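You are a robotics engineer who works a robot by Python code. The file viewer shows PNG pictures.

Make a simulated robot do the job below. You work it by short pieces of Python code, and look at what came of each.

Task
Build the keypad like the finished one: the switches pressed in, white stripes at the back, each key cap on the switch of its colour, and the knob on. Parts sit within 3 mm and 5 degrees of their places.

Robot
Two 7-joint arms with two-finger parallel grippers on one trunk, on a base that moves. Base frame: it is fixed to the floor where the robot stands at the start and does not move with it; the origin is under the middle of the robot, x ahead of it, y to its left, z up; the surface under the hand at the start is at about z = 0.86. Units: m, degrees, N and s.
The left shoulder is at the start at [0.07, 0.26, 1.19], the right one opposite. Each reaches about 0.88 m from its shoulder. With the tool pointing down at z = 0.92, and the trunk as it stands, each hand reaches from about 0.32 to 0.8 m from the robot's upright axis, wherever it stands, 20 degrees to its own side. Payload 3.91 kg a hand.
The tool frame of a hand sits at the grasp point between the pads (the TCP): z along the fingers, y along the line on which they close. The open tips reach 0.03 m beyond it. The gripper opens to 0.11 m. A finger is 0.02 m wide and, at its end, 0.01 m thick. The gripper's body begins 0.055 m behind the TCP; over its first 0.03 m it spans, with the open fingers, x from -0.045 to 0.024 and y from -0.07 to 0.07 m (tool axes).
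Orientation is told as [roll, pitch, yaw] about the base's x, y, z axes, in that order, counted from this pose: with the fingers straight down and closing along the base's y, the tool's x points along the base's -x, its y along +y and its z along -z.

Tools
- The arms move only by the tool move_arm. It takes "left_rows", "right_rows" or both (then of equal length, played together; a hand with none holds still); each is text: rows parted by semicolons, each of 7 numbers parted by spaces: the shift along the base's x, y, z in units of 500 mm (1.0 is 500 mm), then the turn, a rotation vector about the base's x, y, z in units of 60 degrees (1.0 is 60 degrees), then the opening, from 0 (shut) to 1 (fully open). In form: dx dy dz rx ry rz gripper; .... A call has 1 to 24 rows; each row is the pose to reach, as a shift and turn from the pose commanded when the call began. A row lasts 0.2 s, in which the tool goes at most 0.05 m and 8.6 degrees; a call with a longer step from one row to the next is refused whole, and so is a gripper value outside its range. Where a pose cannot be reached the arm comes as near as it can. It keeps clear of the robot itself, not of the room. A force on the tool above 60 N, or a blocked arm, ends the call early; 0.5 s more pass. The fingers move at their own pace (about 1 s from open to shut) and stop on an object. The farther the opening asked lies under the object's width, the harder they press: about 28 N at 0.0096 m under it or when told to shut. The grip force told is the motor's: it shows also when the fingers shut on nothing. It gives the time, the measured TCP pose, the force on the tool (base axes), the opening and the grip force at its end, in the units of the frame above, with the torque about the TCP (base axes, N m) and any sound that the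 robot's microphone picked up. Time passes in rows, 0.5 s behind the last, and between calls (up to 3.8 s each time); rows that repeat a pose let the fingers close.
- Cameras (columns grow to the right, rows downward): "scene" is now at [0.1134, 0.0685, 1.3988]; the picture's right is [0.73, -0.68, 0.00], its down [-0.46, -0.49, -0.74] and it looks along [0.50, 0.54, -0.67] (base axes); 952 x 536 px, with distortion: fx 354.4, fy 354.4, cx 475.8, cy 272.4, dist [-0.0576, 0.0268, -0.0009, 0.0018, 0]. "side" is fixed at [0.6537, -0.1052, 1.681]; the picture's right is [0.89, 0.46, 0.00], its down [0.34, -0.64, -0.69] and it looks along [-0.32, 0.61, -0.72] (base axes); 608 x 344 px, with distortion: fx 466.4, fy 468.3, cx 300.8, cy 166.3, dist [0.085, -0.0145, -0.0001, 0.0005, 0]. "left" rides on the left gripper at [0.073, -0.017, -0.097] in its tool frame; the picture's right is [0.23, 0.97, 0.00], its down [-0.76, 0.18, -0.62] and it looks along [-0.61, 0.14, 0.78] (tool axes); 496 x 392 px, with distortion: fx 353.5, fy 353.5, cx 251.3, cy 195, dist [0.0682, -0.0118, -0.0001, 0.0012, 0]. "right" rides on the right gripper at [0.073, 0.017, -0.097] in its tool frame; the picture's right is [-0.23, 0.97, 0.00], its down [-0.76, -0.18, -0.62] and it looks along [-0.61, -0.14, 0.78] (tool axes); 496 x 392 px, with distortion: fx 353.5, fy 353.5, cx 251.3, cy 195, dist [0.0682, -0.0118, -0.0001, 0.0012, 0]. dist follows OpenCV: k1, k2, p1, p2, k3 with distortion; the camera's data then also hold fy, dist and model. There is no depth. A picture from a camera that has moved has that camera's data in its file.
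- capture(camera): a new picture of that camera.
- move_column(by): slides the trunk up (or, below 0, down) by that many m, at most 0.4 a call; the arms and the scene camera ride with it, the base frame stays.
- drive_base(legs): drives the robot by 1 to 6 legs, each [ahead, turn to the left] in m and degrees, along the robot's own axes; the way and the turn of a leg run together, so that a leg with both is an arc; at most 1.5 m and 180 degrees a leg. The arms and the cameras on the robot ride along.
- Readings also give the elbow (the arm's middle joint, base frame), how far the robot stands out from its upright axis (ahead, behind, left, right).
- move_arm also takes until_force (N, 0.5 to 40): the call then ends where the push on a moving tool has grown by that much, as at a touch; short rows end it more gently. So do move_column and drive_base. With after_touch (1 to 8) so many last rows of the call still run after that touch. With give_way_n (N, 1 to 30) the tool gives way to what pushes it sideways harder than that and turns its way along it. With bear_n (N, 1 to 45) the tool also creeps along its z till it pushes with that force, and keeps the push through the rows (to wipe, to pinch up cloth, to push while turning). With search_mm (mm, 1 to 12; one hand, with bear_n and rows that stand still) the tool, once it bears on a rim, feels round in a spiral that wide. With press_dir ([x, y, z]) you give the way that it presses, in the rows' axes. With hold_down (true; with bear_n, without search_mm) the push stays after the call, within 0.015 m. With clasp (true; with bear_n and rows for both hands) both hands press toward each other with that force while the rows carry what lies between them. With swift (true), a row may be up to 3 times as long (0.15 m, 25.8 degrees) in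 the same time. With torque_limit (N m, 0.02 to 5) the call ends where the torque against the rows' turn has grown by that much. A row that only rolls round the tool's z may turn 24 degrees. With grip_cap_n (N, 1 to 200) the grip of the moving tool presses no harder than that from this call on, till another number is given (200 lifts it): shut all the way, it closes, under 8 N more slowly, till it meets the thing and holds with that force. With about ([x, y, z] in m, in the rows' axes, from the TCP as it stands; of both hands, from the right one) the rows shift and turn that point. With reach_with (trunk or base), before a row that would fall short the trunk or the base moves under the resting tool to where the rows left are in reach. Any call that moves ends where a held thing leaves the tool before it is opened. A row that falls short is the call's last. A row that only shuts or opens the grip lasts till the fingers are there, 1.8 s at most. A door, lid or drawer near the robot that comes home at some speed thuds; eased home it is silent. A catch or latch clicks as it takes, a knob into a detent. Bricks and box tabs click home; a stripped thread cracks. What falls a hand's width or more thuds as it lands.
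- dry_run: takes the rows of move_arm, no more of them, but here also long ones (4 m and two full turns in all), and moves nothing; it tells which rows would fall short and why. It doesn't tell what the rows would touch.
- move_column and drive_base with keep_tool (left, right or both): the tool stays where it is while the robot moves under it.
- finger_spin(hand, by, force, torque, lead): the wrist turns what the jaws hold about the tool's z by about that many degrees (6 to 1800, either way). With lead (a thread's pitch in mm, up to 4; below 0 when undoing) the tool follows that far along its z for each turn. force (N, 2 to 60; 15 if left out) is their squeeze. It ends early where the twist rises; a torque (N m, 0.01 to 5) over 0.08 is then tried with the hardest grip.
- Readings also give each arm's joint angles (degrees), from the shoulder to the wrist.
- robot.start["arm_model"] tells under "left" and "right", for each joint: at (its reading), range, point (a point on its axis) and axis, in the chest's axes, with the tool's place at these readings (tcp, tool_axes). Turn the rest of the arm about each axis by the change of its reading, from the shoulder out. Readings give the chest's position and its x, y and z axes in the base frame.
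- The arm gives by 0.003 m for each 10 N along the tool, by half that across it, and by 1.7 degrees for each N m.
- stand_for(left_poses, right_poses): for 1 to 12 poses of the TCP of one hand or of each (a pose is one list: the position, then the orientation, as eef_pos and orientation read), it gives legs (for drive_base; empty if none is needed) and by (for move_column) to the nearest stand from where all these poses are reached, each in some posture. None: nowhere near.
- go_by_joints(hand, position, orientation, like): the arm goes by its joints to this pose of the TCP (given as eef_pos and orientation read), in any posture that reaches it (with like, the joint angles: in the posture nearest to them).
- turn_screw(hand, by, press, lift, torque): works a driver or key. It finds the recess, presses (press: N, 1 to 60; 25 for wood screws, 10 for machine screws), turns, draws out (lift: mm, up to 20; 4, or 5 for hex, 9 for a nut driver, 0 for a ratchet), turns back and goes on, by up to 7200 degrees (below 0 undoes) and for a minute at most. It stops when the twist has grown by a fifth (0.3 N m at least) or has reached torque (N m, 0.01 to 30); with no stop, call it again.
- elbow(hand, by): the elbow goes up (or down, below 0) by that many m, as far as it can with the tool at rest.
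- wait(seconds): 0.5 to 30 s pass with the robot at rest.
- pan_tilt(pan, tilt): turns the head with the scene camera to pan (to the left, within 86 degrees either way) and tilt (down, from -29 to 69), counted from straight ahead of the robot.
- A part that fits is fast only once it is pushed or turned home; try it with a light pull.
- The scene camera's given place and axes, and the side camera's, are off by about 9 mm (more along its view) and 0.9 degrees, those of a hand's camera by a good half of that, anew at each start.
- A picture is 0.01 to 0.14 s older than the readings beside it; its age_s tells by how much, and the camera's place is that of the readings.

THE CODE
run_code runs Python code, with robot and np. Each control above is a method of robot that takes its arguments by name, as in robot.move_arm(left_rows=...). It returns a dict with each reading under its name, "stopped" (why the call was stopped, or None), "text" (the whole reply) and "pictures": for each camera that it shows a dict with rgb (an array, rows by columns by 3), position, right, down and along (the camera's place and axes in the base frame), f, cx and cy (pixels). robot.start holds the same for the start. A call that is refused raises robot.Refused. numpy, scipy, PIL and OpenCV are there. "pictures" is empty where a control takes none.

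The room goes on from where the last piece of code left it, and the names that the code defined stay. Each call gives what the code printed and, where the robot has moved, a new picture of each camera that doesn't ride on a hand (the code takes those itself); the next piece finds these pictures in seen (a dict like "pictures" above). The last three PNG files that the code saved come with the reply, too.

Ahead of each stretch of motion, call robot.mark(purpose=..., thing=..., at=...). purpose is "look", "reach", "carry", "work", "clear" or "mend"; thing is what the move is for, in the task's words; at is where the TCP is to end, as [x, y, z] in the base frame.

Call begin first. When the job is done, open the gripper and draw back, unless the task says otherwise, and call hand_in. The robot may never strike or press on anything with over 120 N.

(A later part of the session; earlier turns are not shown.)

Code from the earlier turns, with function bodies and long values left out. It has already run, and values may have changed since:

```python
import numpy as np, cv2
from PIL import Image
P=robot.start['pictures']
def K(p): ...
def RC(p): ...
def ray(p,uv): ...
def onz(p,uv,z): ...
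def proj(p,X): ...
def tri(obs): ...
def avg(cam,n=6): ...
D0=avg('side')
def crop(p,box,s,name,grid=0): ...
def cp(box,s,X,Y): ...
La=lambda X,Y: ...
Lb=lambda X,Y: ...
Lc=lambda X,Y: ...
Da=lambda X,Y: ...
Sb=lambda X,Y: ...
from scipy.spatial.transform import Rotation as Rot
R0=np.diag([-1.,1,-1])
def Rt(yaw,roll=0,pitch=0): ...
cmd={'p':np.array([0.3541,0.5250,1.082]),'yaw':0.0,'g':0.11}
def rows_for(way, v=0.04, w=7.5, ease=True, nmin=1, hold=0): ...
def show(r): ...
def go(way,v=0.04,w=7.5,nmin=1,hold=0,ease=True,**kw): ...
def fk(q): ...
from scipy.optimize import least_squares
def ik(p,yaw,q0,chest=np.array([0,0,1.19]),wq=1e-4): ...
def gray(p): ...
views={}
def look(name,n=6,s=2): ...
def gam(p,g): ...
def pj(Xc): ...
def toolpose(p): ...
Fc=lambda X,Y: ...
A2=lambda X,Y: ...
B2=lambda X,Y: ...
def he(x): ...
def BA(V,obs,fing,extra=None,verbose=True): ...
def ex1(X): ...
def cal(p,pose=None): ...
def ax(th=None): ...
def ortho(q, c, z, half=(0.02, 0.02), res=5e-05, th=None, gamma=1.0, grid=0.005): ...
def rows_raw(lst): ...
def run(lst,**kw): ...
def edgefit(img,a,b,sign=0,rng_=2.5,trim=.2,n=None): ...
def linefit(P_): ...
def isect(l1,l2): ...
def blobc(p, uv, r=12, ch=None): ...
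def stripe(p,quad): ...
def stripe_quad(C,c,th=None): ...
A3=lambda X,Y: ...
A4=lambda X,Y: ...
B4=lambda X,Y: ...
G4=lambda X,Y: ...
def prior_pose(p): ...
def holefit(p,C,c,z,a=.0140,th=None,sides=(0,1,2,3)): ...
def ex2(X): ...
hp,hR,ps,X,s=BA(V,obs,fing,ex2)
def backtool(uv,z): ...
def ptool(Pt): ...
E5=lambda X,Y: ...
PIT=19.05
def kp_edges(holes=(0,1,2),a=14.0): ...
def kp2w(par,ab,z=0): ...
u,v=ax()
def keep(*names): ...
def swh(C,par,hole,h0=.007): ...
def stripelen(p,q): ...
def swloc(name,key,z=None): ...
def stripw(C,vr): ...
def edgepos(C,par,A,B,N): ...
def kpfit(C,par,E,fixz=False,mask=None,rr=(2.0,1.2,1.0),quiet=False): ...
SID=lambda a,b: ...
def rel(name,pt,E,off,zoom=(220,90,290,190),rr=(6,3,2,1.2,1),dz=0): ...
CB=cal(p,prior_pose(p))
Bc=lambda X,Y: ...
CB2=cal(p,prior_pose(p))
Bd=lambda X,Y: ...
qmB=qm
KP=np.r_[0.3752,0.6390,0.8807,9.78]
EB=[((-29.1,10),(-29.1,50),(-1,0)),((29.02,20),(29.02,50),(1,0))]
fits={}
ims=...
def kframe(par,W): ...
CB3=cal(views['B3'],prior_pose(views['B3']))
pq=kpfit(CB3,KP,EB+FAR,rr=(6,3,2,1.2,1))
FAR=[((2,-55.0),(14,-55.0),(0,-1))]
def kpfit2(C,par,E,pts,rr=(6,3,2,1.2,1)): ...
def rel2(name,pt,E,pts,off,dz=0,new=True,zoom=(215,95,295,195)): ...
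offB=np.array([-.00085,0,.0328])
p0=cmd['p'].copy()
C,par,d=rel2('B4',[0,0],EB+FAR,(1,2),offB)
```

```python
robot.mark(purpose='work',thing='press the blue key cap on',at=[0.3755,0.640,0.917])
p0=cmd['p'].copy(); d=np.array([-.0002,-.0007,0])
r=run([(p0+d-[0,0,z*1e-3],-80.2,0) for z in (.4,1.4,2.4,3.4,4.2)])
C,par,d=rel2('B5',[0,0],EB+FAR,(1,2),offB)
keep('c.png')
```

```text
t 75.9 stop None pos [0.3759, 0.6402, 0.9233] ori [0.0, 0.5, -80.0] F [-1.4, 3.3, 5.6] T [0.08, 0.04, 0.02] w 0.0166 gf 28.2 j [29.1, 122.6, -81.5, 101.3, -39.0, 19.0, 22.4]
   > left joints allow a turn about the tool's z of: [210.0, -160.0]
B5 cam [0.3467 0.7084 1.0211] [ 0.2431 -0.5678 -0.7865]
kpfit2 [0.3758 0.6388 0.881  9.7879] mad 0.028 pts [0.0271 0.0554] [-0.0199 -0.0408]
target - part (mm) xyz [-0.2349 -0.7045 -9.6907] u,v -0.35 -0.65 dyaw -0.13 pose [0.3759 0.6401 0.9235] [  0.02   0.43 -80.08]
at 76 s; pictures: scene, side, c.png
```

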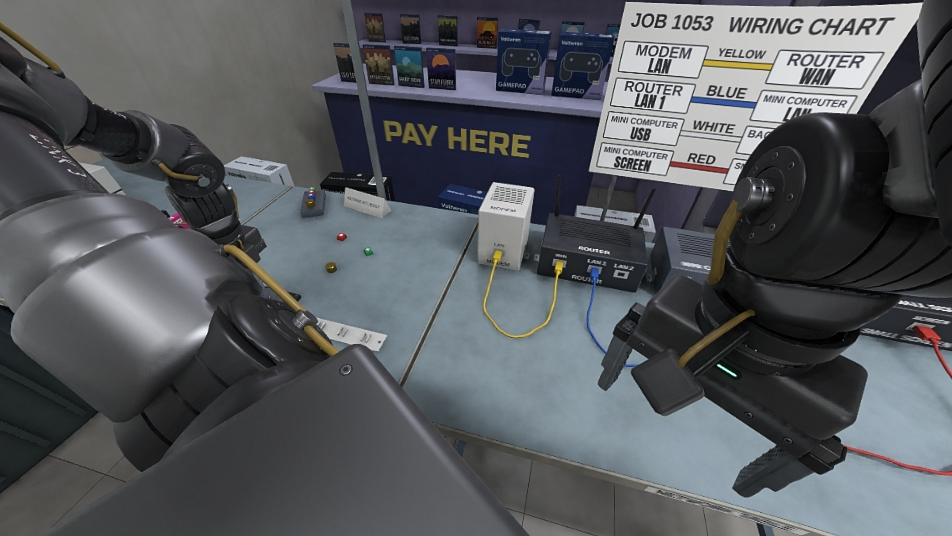

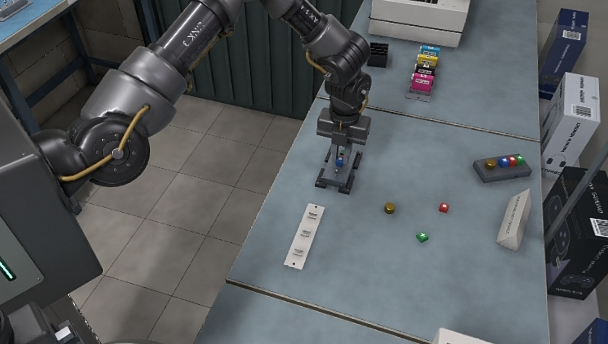

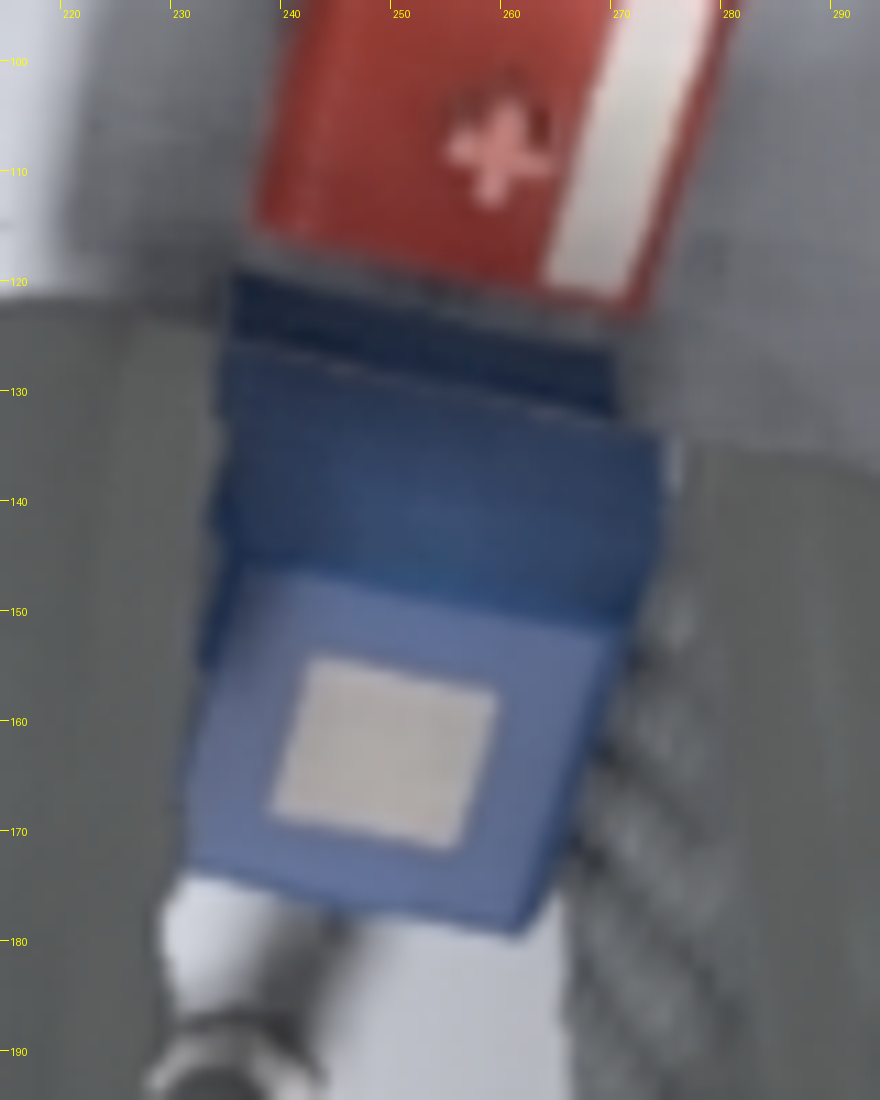

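```python
r=run([(cmd['p'],-80.2,0)]*3,bear_n=20,search_mm=1.5)
C,par,d=rel2('B6',[0,0],EB+FAR,(1,2),offB)
cm,qm=stripe(C,qmB); print(cm,qm.mean(0)-qmB.mean(0))
keep('c.png')
```

```text
t 92.5 stop None pos [0.3758, 0.64, 0.9232] ori [0.3, 0.5, -79.4] F [-2.1, 4.7, 9.5] T [0.12, 0.01, 0.04] w 0.0166 gf 27.6 j [28.9, 122.6, -81.8, 101.5, -38.2, 18.7, 23.3]
   > left_mean force: [-2.3, 2.67, 8.0]
   > left joints allow a turn about the tool's z of: [210.0, -160.0]
   > the left tool went since the first touch: [-0.0001, -0.0002, -0.0001]
B6 cam [0.3449 0.7075 1.0215] [ 0.2545 -0.5608 -0.7879]
kpfit2 [0.3757 0.6389 0.8812 9.8195] mad 0.038 pts [0.0344 0.0716] [ 0.0673 -0.134 ]
target - part (mm) xyz [-0.2728 -0.6097 -9.5178] u,v -0.37 -0.55 dyaw -0.76 pose [0.3756 0.64   0.9235] [  0.35   0.54 -79.42]
[249.6209 163.0666] [ 0.0269 -0.2539]
at 92 s; pictures: scene, side, c.png
```

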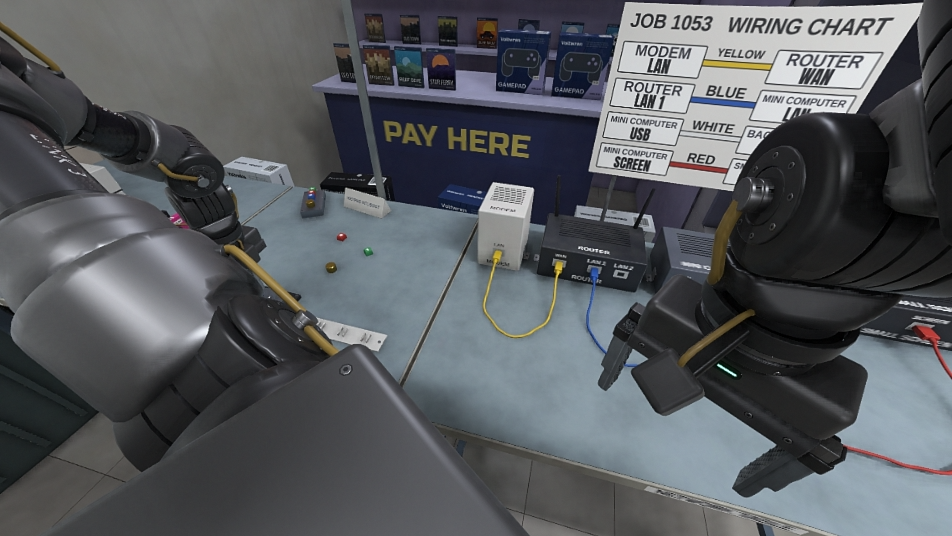

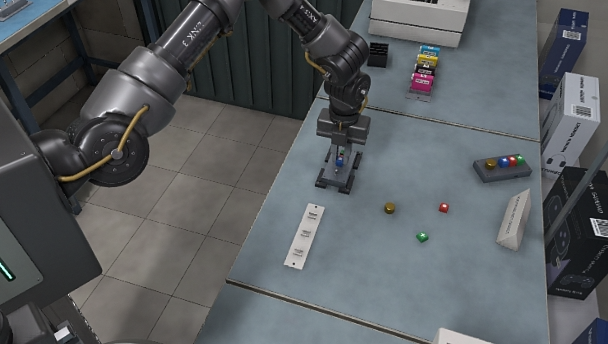

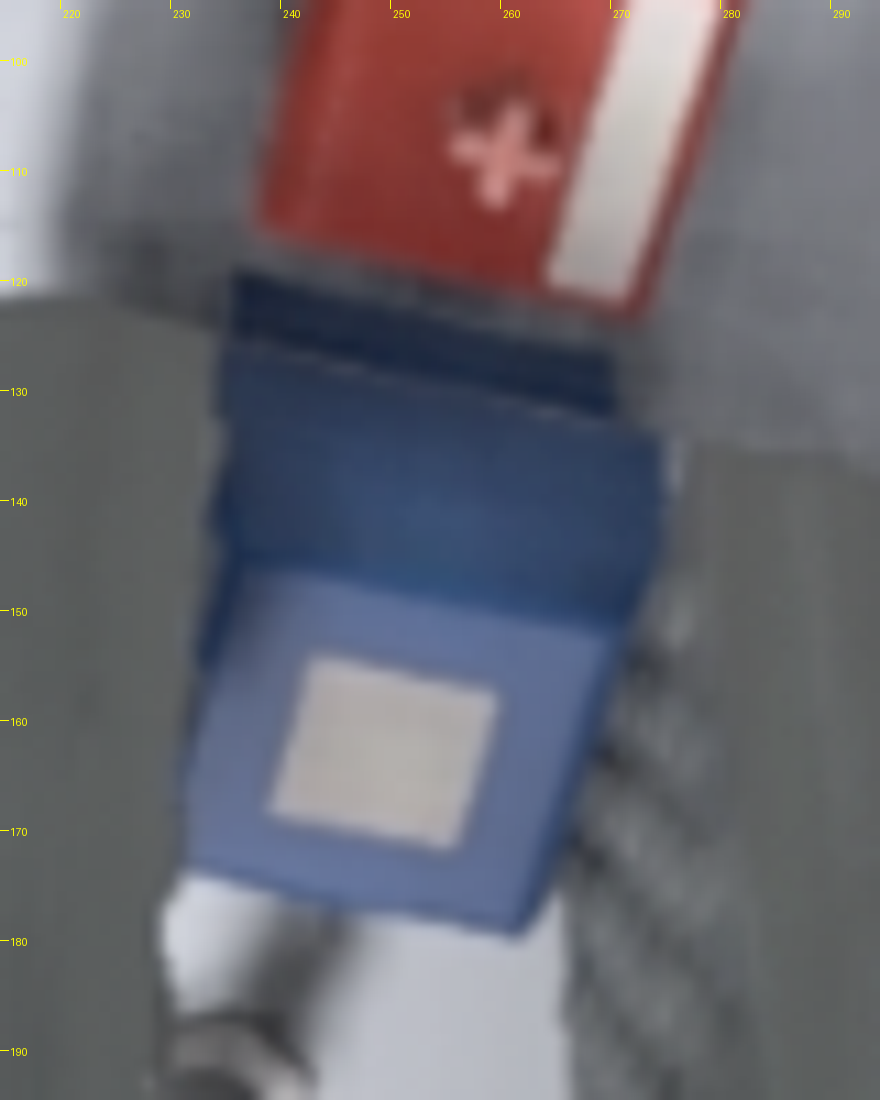

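```python
Dn=avg('side',12)
Dc=lambda X,Y:cp((460,140),14,X,Y)
# calibrate the side camera's rotation/position a little with known points
known=[(X['scrR'],Da(151,1030)),(X['scrB'],Da(328,575)),(kp2w(KP,[-29.1,-55])[0],Da(376,342)),(kp2w(KP,[29,-55])[0],Da(567,390)),(kp2w(KP,[0,0])[0],Da(519,235)),(kp2w(KP,[0,38.1])[0],Da(552,150)),(np.array([.6105,.3581,.8723]),(391.5,305.3))]
def sc(x):
    q=dict(Dn); R=Rot.from_rotvec(np.radians(x[3:])).as_matrix()@RC(Dn); q.update(position=Dn['position']+x[:3]*1e-3,right=R[:,0],down=R[:,1],along=R[:,2]); return q
s_=least_squares(lambda x:np.r_[np.concatenate([(proj(sc(x),a)[0]-b)/.4 for a,b in known]),x[:3]/7,x[3:]/.6],np.zeros(6)); Ds=sc(s_.x); print(s_.x,s_.fun.round(1))
scr=[Dc(248,298),Dc(383,497),Dc(965,410)]
Ws=[onz(Ds,a,.8812) for a in scr]; print(Ws,np.linalg.norm(Ws[0]-Ws[1]),np.linalg.norm(Ws[2]-Ws[1]))
vv2=(Ws[2]-Ws[1]);vv2/=np.linalg.norm(vv2); uu2=np.array([vv2[1],-vv2[0],0]); mid=(Ws[0]+Ws[2])/2; mid[2]=.8807
o0=mid-vv2*.0023
im=np.array(Image.fromarray(Dn['rgb']).crop((460,140,550,195)).resize((1260,770),Image.BICUBIC))
for vk,uvm in [(0,Dc(627,275)),(19.05,Dc(730,260)),(38.1,Dc(838,245)),(-33.5,Dc(440,313))]:
    b=o0+vv2*vk*1e-3; hs=np.arange(0,30,.1); e=np.linalg.norm(proj(Ds,[b+[0,0,h*1e-3] for h in hs])-uvm,axis=1); print(vk,hs[e.argmin()],e.min())
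    for h in range(0,25,5):
        q=(proj(Ds,b+[0,0,h*1e-3])[0]+.5-[460,140])*14; cv2.circle(im,tuple(q.astype(int).tolist()),3,(255,255,0),-1)
Image.fromarray(im).save('a.png')
crop(Dn,(315,135,365,190),16,'b.png')
```

```text
[-2.5032  0.0484  0.4908  0.9045 -0.5027  0.4267] [-0.3  1.6  0.5  1.  -0.2 -1.   0.4 -0.9  0.3 -0.  -0.   0.3 -0.5 -1.
 -0.4  0.   0.1  1.5 -0.8  0.7]
[array([0.6614, 0.8075, 0.8812]), array([0.692 , 0.7711, 0.8812]), array([0.7717, 0.8379, 0.8812])] 0.04756882290372267 0.10402323022768804
0 19.700000000000003 0.012890309311142396
19.05 19.3 0.20067503105396473
38.1 19.400000000000002 0.05624707661778306
-33.5 17.7 0.3252483537968828
at 92 s; pictures: a.png, b.png
```

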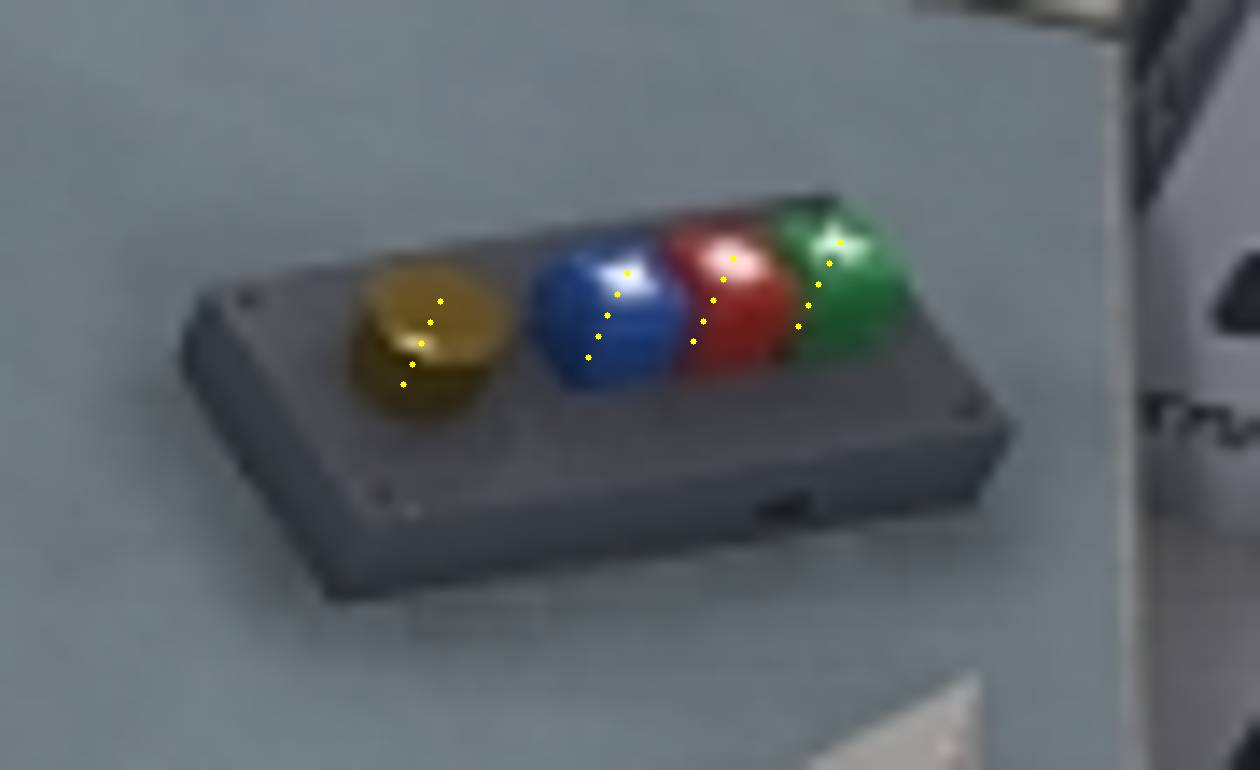

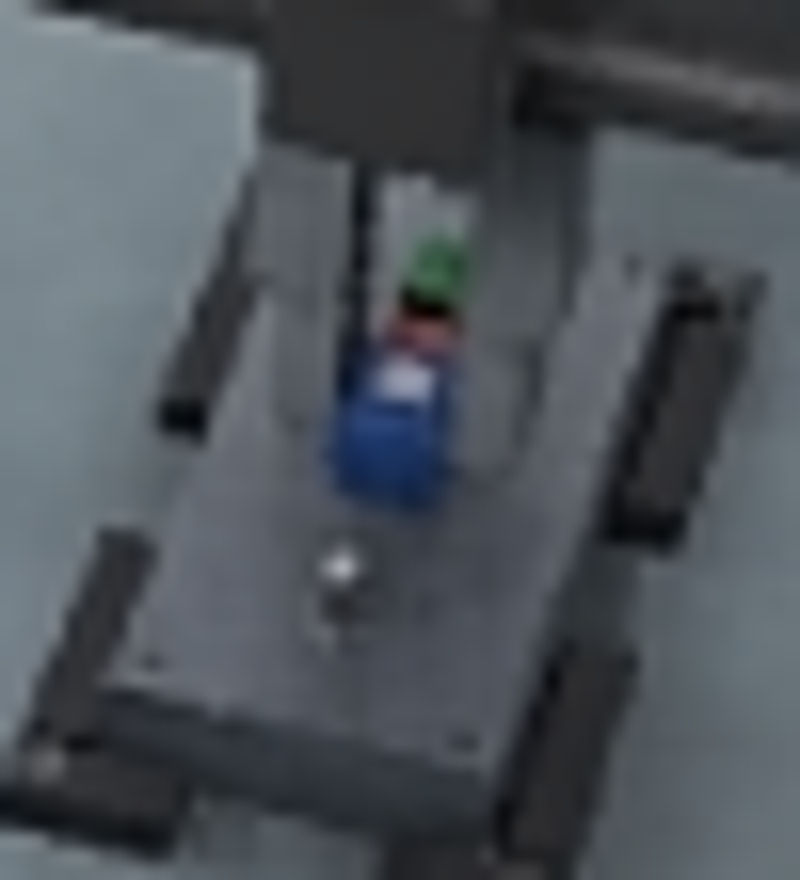

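```python
p0=cmd['p'].copy(); d=np.array([-.0012,.0022,0])
r=run([(p0+d*.5,-80.6,0),(p0+d,-80.9,0)]+[(p0+d,-80.9,0)]*4,bear_n=22)
C,par,d=rel2('B7',[0,0],EB+FAR,(1,2),offB)
cm,qm=stripe(C,qmB); print(cm,qm.mean(0)-qmB.mean(0))
keep('c.png')
```

```text
t 93.8 stop None pos [0.3746, 0.6393, 0.9225] ori [0.6, 0.5, -80.6] F [0.3, 0.6, 22.9] T [0.0, 0.0, 0.05] w 0.0166 gf 27.8 j [29.0, 122.5, -82.4, 101.2, -37.5, 18.7, 21.9]
   > left_mean force: [-0.14, 1.07, 20.0]
   > left joints allow a turn about the tool's z of: [210.0, -160.0]
   > heard: snap
B7 cam [0.3443 0.7087 1.0205] [ 0.2438 -0.5661 -0.7875]
kpfit2 [0.3747 0.6382 0.8813 9.7425] mad 0.04 pts [0.0525 0.0955] [ 0.0448 -0.0482]
target - part (mm) xyz [ 0.2511 -1.1964 -8.5721] u,v 0.04 -1.22 dyaw 0.33 pose [0.3741 0.6399 0.9227] [  0.52   0.52 -80.59]
[249.6362 163.2153] [ 0.0405 -0.1996]
at 94 s; pictures: scene, side, c.png
```

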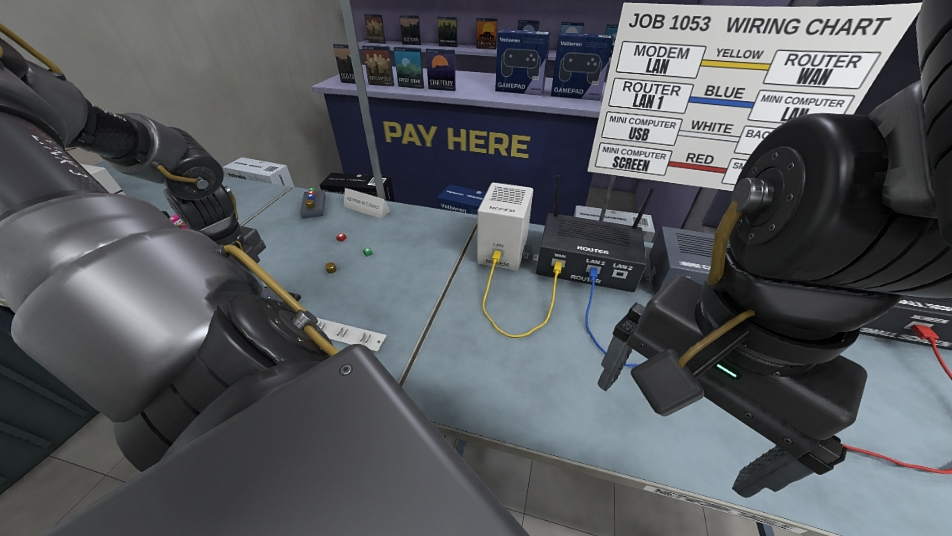

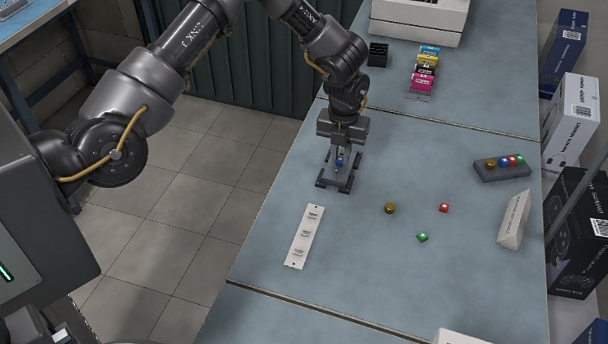

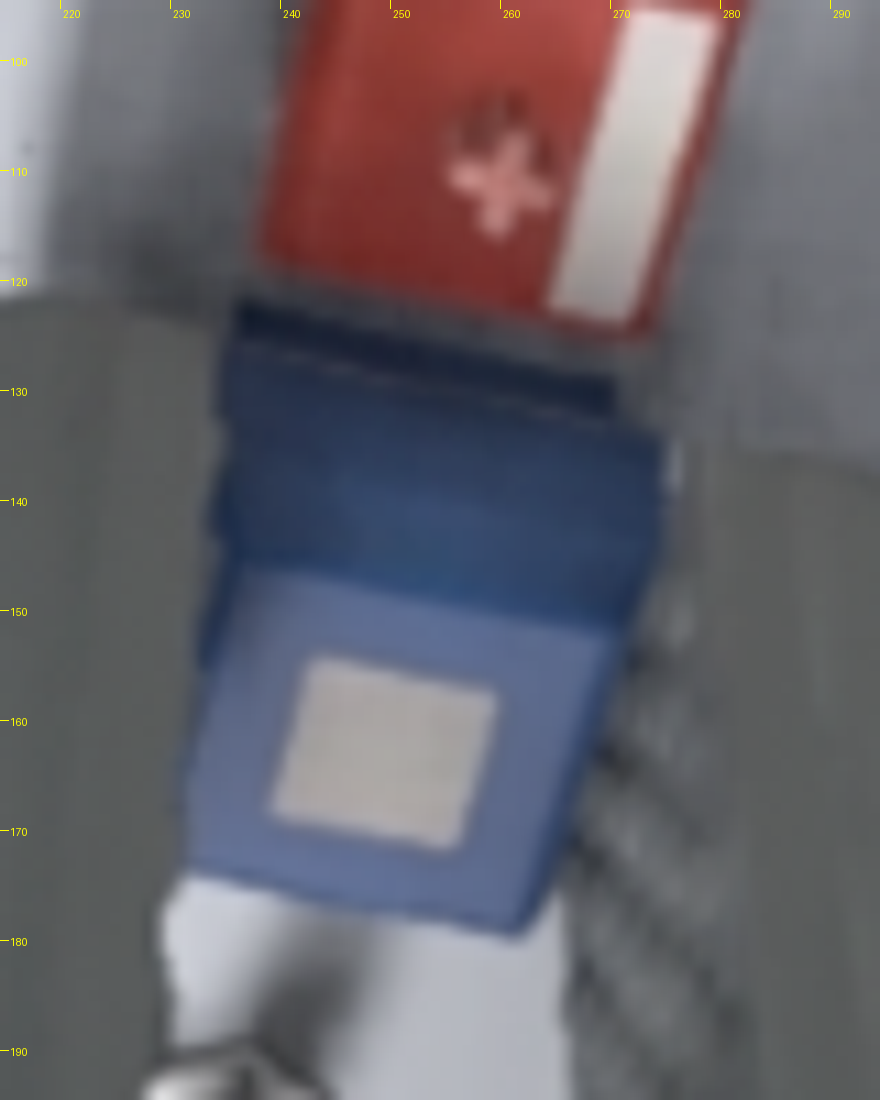

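```python
robot.mark(purpose='clear',thing='blue key cap',at=[0.375,0.640,0.95])
r=run([(cmd['p'],-80.9,0)]*3,bear_n=1)
cmd['p']=np.array([0.3748,0.6400,0.9215]);cmd['yaw']=-80.6
p0=cmd['p'].copy()
r=run([(p0+[0,0,.0005],-80.6,.028)])
C8_,par8_,d=rel2('B8',[0,0],EB+FAR,(1,2),offB)
cm8,qm8=stripe(C8_,qmB); cm8,qm8=stripe(C8_,qm8)
r=run([(p0+[0,0,.008],-80.6,.030),(p0+[0,0,.022],-80.6,.032),(p0+[0,0,.030],-80.6,.034)])
C9_,par9_,d=rel2('B9',[0,0],EB+FAR,(1,2),offB)
def markfit(C,par,vk,hs=(18,19,20,21),sz=3.55):
    q=proj(C,kp2w(par,[[-sz,vk+sz],[sz,vk+sz],[sz,vk-sz],[-sz,vk-sz]],19.5)); 
    for i in range(3): c,q=stripe(C,q)
    return c,q
cm9,qm9=markfit(C9_,par9_,0)
for h in (18,19,20,21):
    print(h,kframe(par8_,onz(C8_,cm8,par8_[2]+h*1e-3)),kframe(par9_,onz(C9_,cm9,par9_[2]+h*1e-3)))
keep('a.png','b.png')
```

```text
t 94.6 stop None pos [0.3748, 0.6395, 0.9226] ori [0.3, 0.4, -80.6] F [-0.3, 0.0, 2.4] T [-0.01, 0.03, 0.04] w 0.0166 gf 28.3 j [28.8, 122.7, -82.0, 101.4, -37.8, 19.0, 22.0]
   > left_mean force: [-0.02, 0.49, 10.59]
   > left joints allow a turn about the tool's z of: [210.0, -160.0]
t 95.4 stop None pos [0.375, 0.6397, 0.9225] ori [0.2, 0.3, -81.1] F [1.0, -0.9, -0.3] T [-0.02, 0.04, 0.02] w 0.0288 gf 0.1 j [28.7, 122.7, -82.0, 101.4, -37.8, 19.1, 21.5]
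   > left joints allow a turn about the tool's z of: [210.0, -160.0]
B8 cam [0.3464 0.7093 1.0203] [ 0.235  -0.5724 -0.7855]
kpfit2 [0.3751 0.6379 0.8815 9.7312] mad 0.035 pts [0.0341 0.0649] [-0.0404 -0.0305]
target - part (mm) xyz [ 0.0568 -1.4546 -8.4759] u,v -0.19 -1.44 dyaw 0.87 pose [0.3748 0.64   0.9227] [  0.19   0.3  -81.14]
t 96.9 stop None pos [0.3753, 0.6404, 0.9526] ori [0.2, 0.4, -81.2] F [0.5, 0.9, 0.4] T [0.01, -0.02, 0.02] w 0.0343 gf 0.0 j [27.6, 125.9, -79.0, 102.3, -39.6, 21.6, 21.3]
   > left joints allow a turn about the tool's z of: [210.0, -160.0]
B9 cam [0.3455 0.7093 1.0482] [ 0.2347 -0.5719 -0.7859]
kpfit2 [0.375  0.6389 0.8818 9.7402] mad 0.037 pts [0.0352 0.0709] [-0.0635  0.0111]
target - part (mm) xyz [  0.3158  -0.9265 -37.0733] u,v 0.15 -0.97 dyaw 0.96 pose [0.3745 0.6404 0.9517] [  0.2    0.38 -81.22]
18 [ 0.0978 -0.203  18.    ] [ 0.0194 -0.1928 18.    ]
19 [-0.0348  0.4374 19.    ] [-0.089   0.3211 19.    ]
20 [-0.1673  1.0778 20.    ] [-0.1975  0.8349 20.    ]
21 [-0.2999  1.7183 21.    ] [-0.3059  1.3488 21.    ]
at 97 s; pictures: scene, side, a.png, b.png
```

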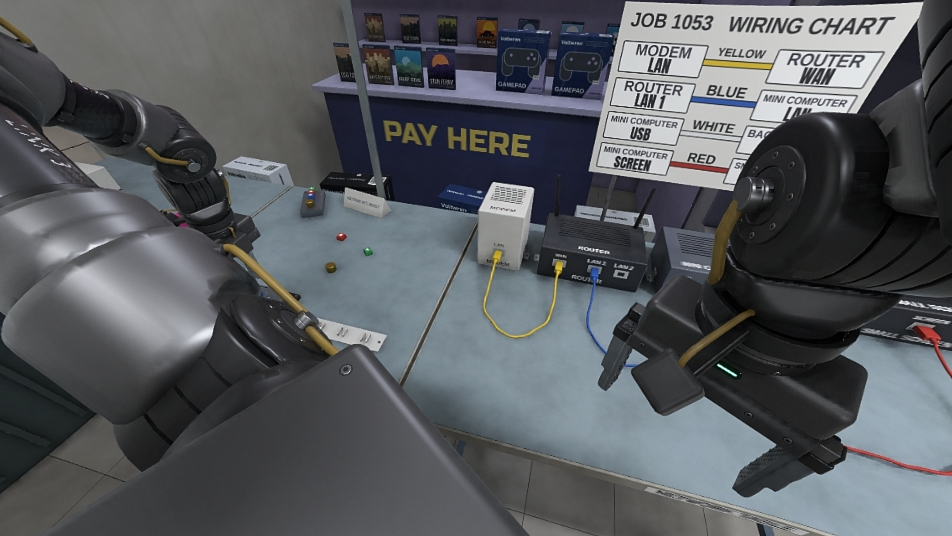

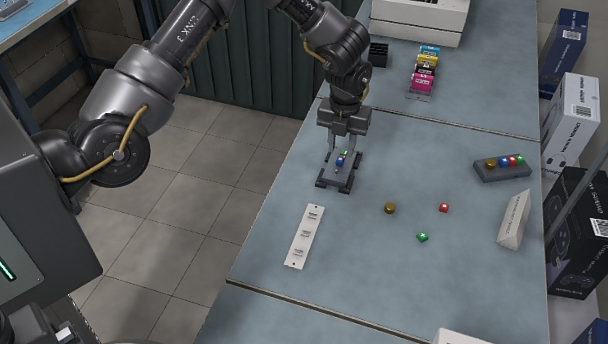

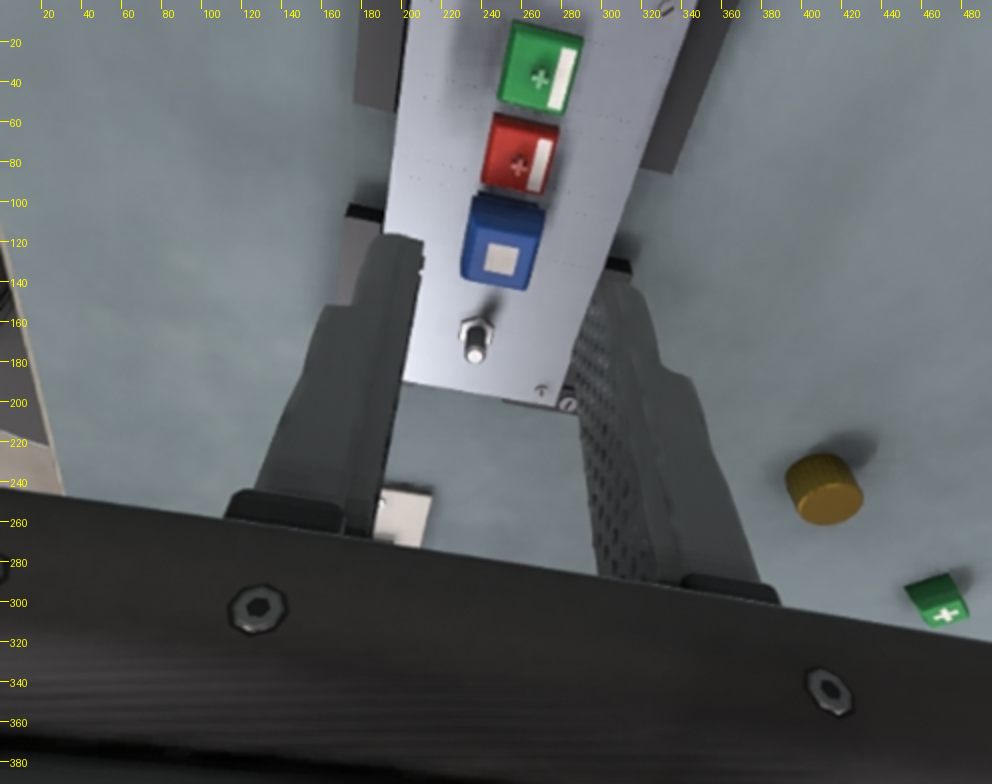

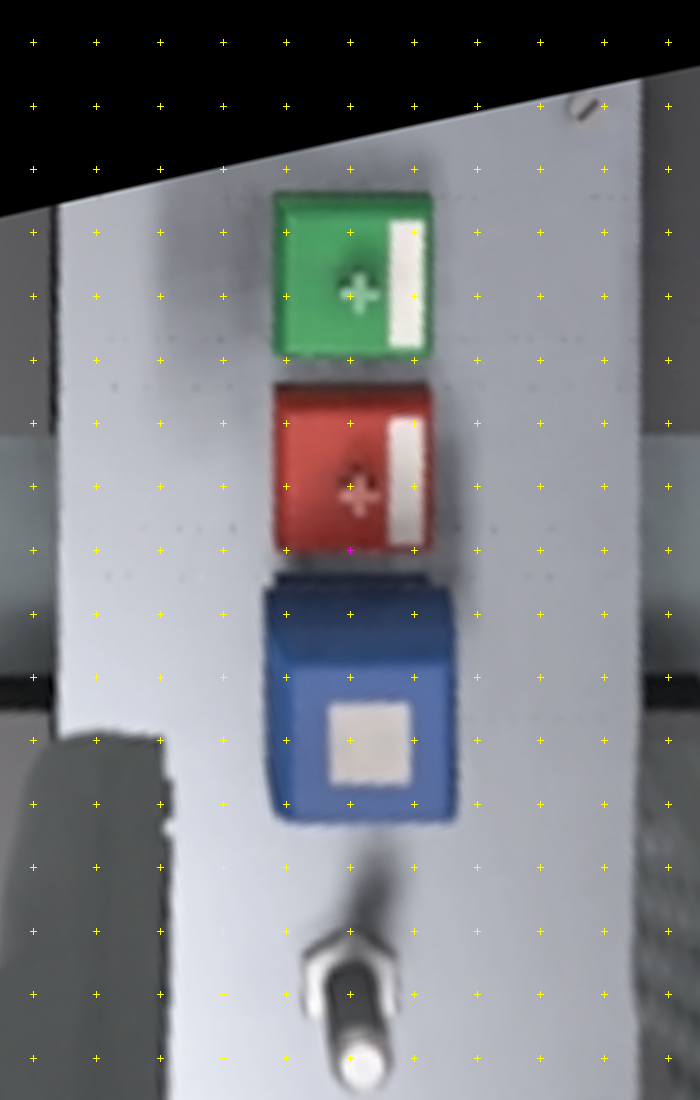

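```python
cmd['yaw']=-81.1; cmd['p']=np.array([0.3748,0.6402,0.9518])
t=np.array([0.6280,0.6415,0.916])
way=[(t+[-.04,0,.03],-84.5,.036),(t+[0,0,.008],-85,.036),(t,-85,.036)]
print(robot.dry_run(left_rows=rows_for(way))['text'])
d=(t-[0,0,.025]-cmd['p'])/.5
print(robot.dry_run(left_rows=rows_for(way)+';%f %f %f 0 0 %f 0.3'%(*d,(-85-cmd['yaw'])/60))['text'])
```

```text
every row is in reach
every row is in reach
at 97 s; pictures: scene, side
```

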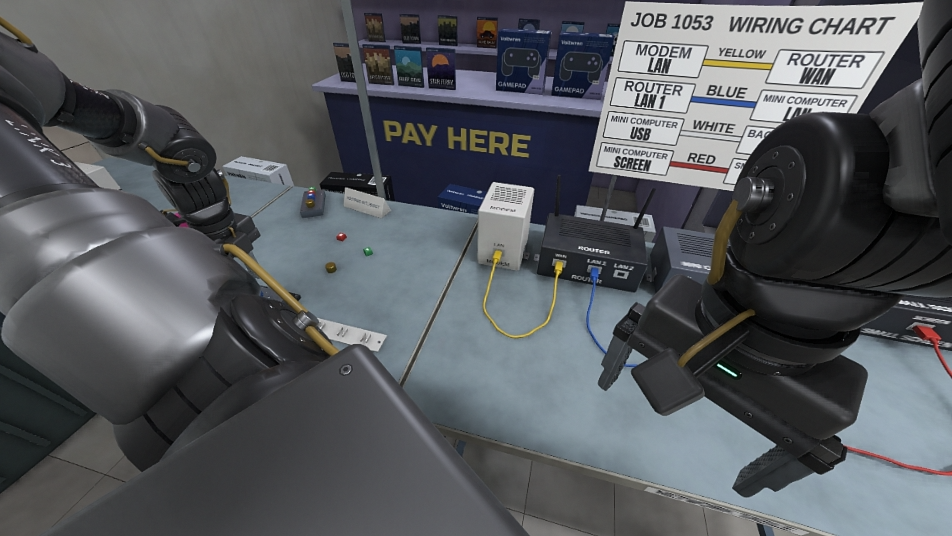

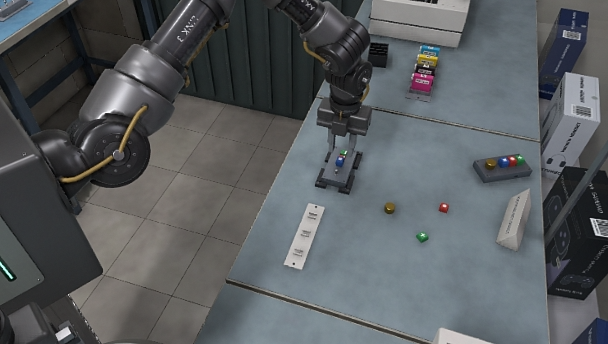

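```python
robot.mark(purpose='reach',thing='red key cap',at=[0.628,0.6415,0.893])
r=go(way,v=0.04,hold=1)
p=look('RC1'); CR=cal(p,prior_pose(p)); print(CR['tool'][0])
crop(gam(p,.8),(205,85,305,185),10,'c.png',10)
```

```text
t 99.6 stop None pos [0.6278, 0.6423, 0.9148] ori [0.0, 0.2, -84.7] F [0.1, 0.7, -0.1] T [-0.02, -0.01, -0.01] w 0.0357 gf 0.1 j [-54.0, 115.4, -10.8, 51.5, -34.6, 48.7, 26.7]
RC1 cam [0.6047 0.7127 1.0107] [ 0.195  -0.5877 -0.7853]
[0.6279 0.6421 0.9141]
at 100 s; pictures: scene, side, a.png, c.png
```

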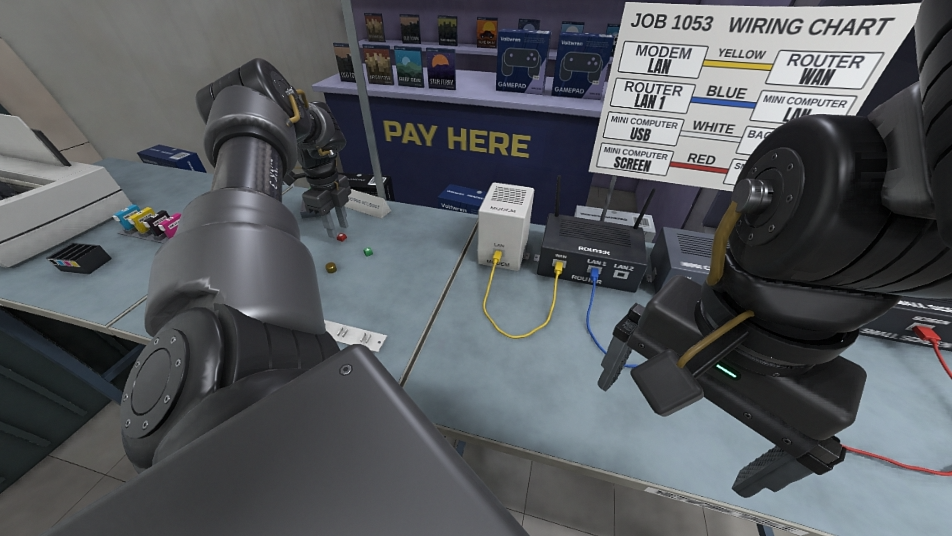

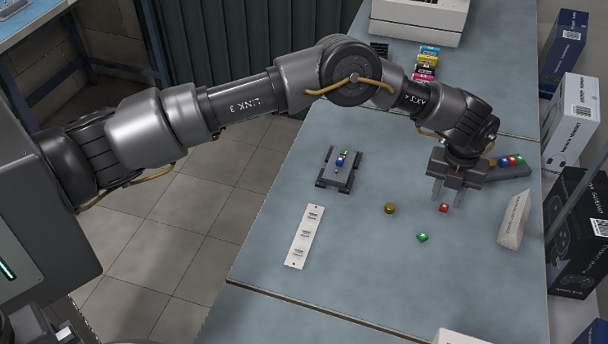

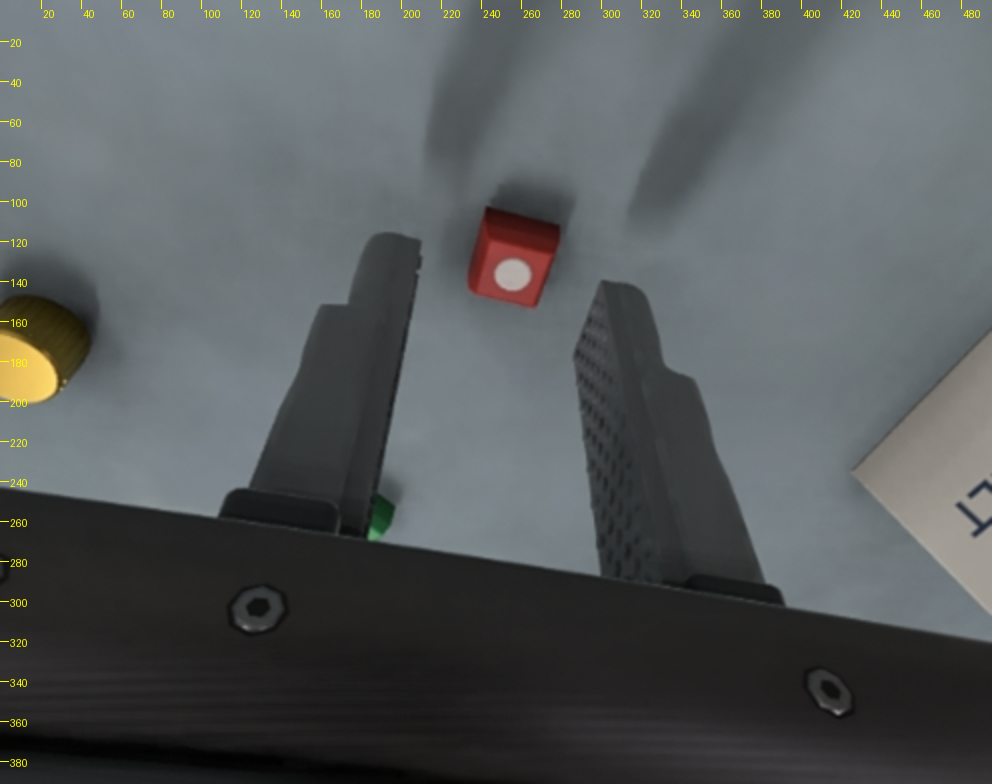

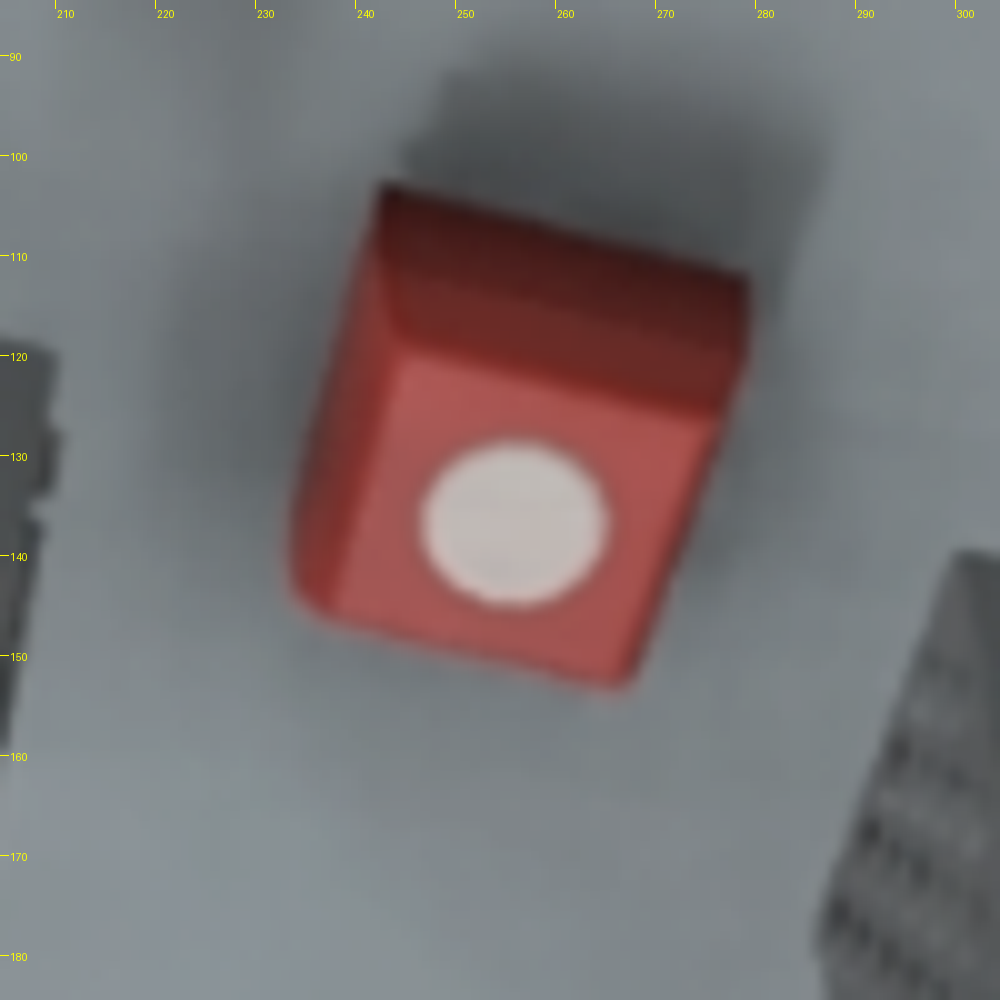

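```python
def markc(p,uv,r=13):
    m=p['rgb'].astype(float).min(2); x0,y0=int(uv[0])-r,int(uv[1])-r; s=m[y0:y0+2*r+1,x0:x0+2*r+1]
    big=cv2.resize(s,None,fx=8,fy=8,interpolation=cv2.INTER_CUBIC); hi=np.percentile(big[r*8-12:r*8+20,r*8-12:r*8+20],60); lo=np.percentile(big,35)
    b=(big>(hi+lo)/2).astype(np.uint8); n,lab=cv2.connectedComponents(b); b=lab==lab[r*8+4,r*8+4]
    ys,xs=np.nonzero(b); return np.c_[(xs+.5)/8-.5+x0,(ys+.5)/8-.5+y0]
def marktool(p,uv,z):
    pts=markc(p,uv); h=cv2.convexHull(pts.astype(np.float32))[:,0]
    W=np.array([backtool(a,z)[:2] for a in h])*1e3; M=cv2.moments(W.astype(np.float32)); return np.array([M['m10'],M['m01']])/M['m00'],np.sqrt(abs(M['m00'])),pts.mean(0)
def captool(p,a,b,uvm):
    m=p['rgb'].astype(float); P_=edgefit(m,a,b,0,2,.12); l=linefit(P_)
    def foot(q): q=np.array(q); n=l[:2]/np.linalg.norm(l[:2]); return q-n*(l@np.r_[q,1])/np.linalg.norm(l[:2])
    a,b=foot(a),foot(b)
    for zb in np.arange(.030,.065,.0001):
        A,B=backtool(a,zb),backtool(b,zb)
        if np.linalg.norm(A-B)>=.0179: break
    d=B-A; ang=np.degrees(np.arctan2(d[0],d[1])); n=np.array([d[1],-d[0],0])/np.linalg.norm(d); c=(A+B)/2-n*.009
    print('bottom z',zb,'centre',c*1e3,'angle',ang,'mark',marktool(p,uvm,zb-.012)); return c,ang
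captool(CB,Bc(292,180),Bc(663,262),Bc(435,512))
c,ang=captool(CR,Bc(381,180),Bc(752,277),Bc(514,523))
print(CR['tool'][0][2]-c[2], CR['tool'][1]@c*1e3)
print(marktool(CB2,Bd(450,588),.023))
```

```text
bottom z 0.058599999999999826 centre [-2.7995 -0.6951 58.6   ] angle 0.5511678869499336 mark (array([-2.8259, -0.7578]), np.float64(7.281783240582797), array([247.7288, 135.6754]))
bottom z 0.05619999999999984 centre [-1.1823  2.8253 56.2   ] angle -1.6233828910264347 mark (array([-1.3009,  2.7186]), np.float64(7.17492144400188), array([255.8903, 136.9595]))
0.8579012010291965 [  2.8735  -0.7168 -56.2054]
(array([-2.2961,  0.27  ]), np.float64(6.99124188437374), array([249.6805, 163.5504]))
at 100 s; pictures: none, as the robot has not moved
```

```python
pg=cmd['p']+[0.0027,0.0011,-0.0215]; yw=cmd['yaw']-1.6
r=run([(pg+[-.001,0,.013],yw+.6,.033),(pg+[0,0,.005],yw,.029),(pg+[0,0,.001],yw,.026),(pg,yw,.024),(pg,yw,0)])
p=look('RC2'); CR2=cal(p,prior_pose(p)); print(CR2['tool'][0])
crop(gam(p,.8),(205,105,305,205),10,'c.png',10)
for z in (.022,.023,.024): print(z,marktool(p,(250,163),z))
keep('c.png')
```

```text
t 101.1 stop None pos [0.6304, 0.6428, 0.8944] ori [-0.1, 0.2, -86.4] F [0.0, -1.2, 0.2] T [0.0, 0.01, 0.0] w 0.0163 gf 28.3 j [-59.8, 115.0, -7.9, 49.6, -31.0, 49.1, 27.4]
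   > left joints allow a turn about the tool's z of: [240.0, -160.0]
RC2 cam [0.6074 0.7146 0.9918] [ 0.1784 -0.5936 -0.7847]
[0.6296 0.6429 0.8945]
0.022 (array([-0.756 , -0.1834]), np.float64(6.915206098336729), array([249.4221, 161.627 ]))
0.023 (array([-1.3942, -0.0439]), np.float64(6.972906169283837), array([249.4221, 161.627 ]))
0.024 (array([-2.0323,  0.0957]), np.float64(7.030606308156446), array([249.4221, 161.627 ]))
at 101 s; pictures: scene, side, c.png
```

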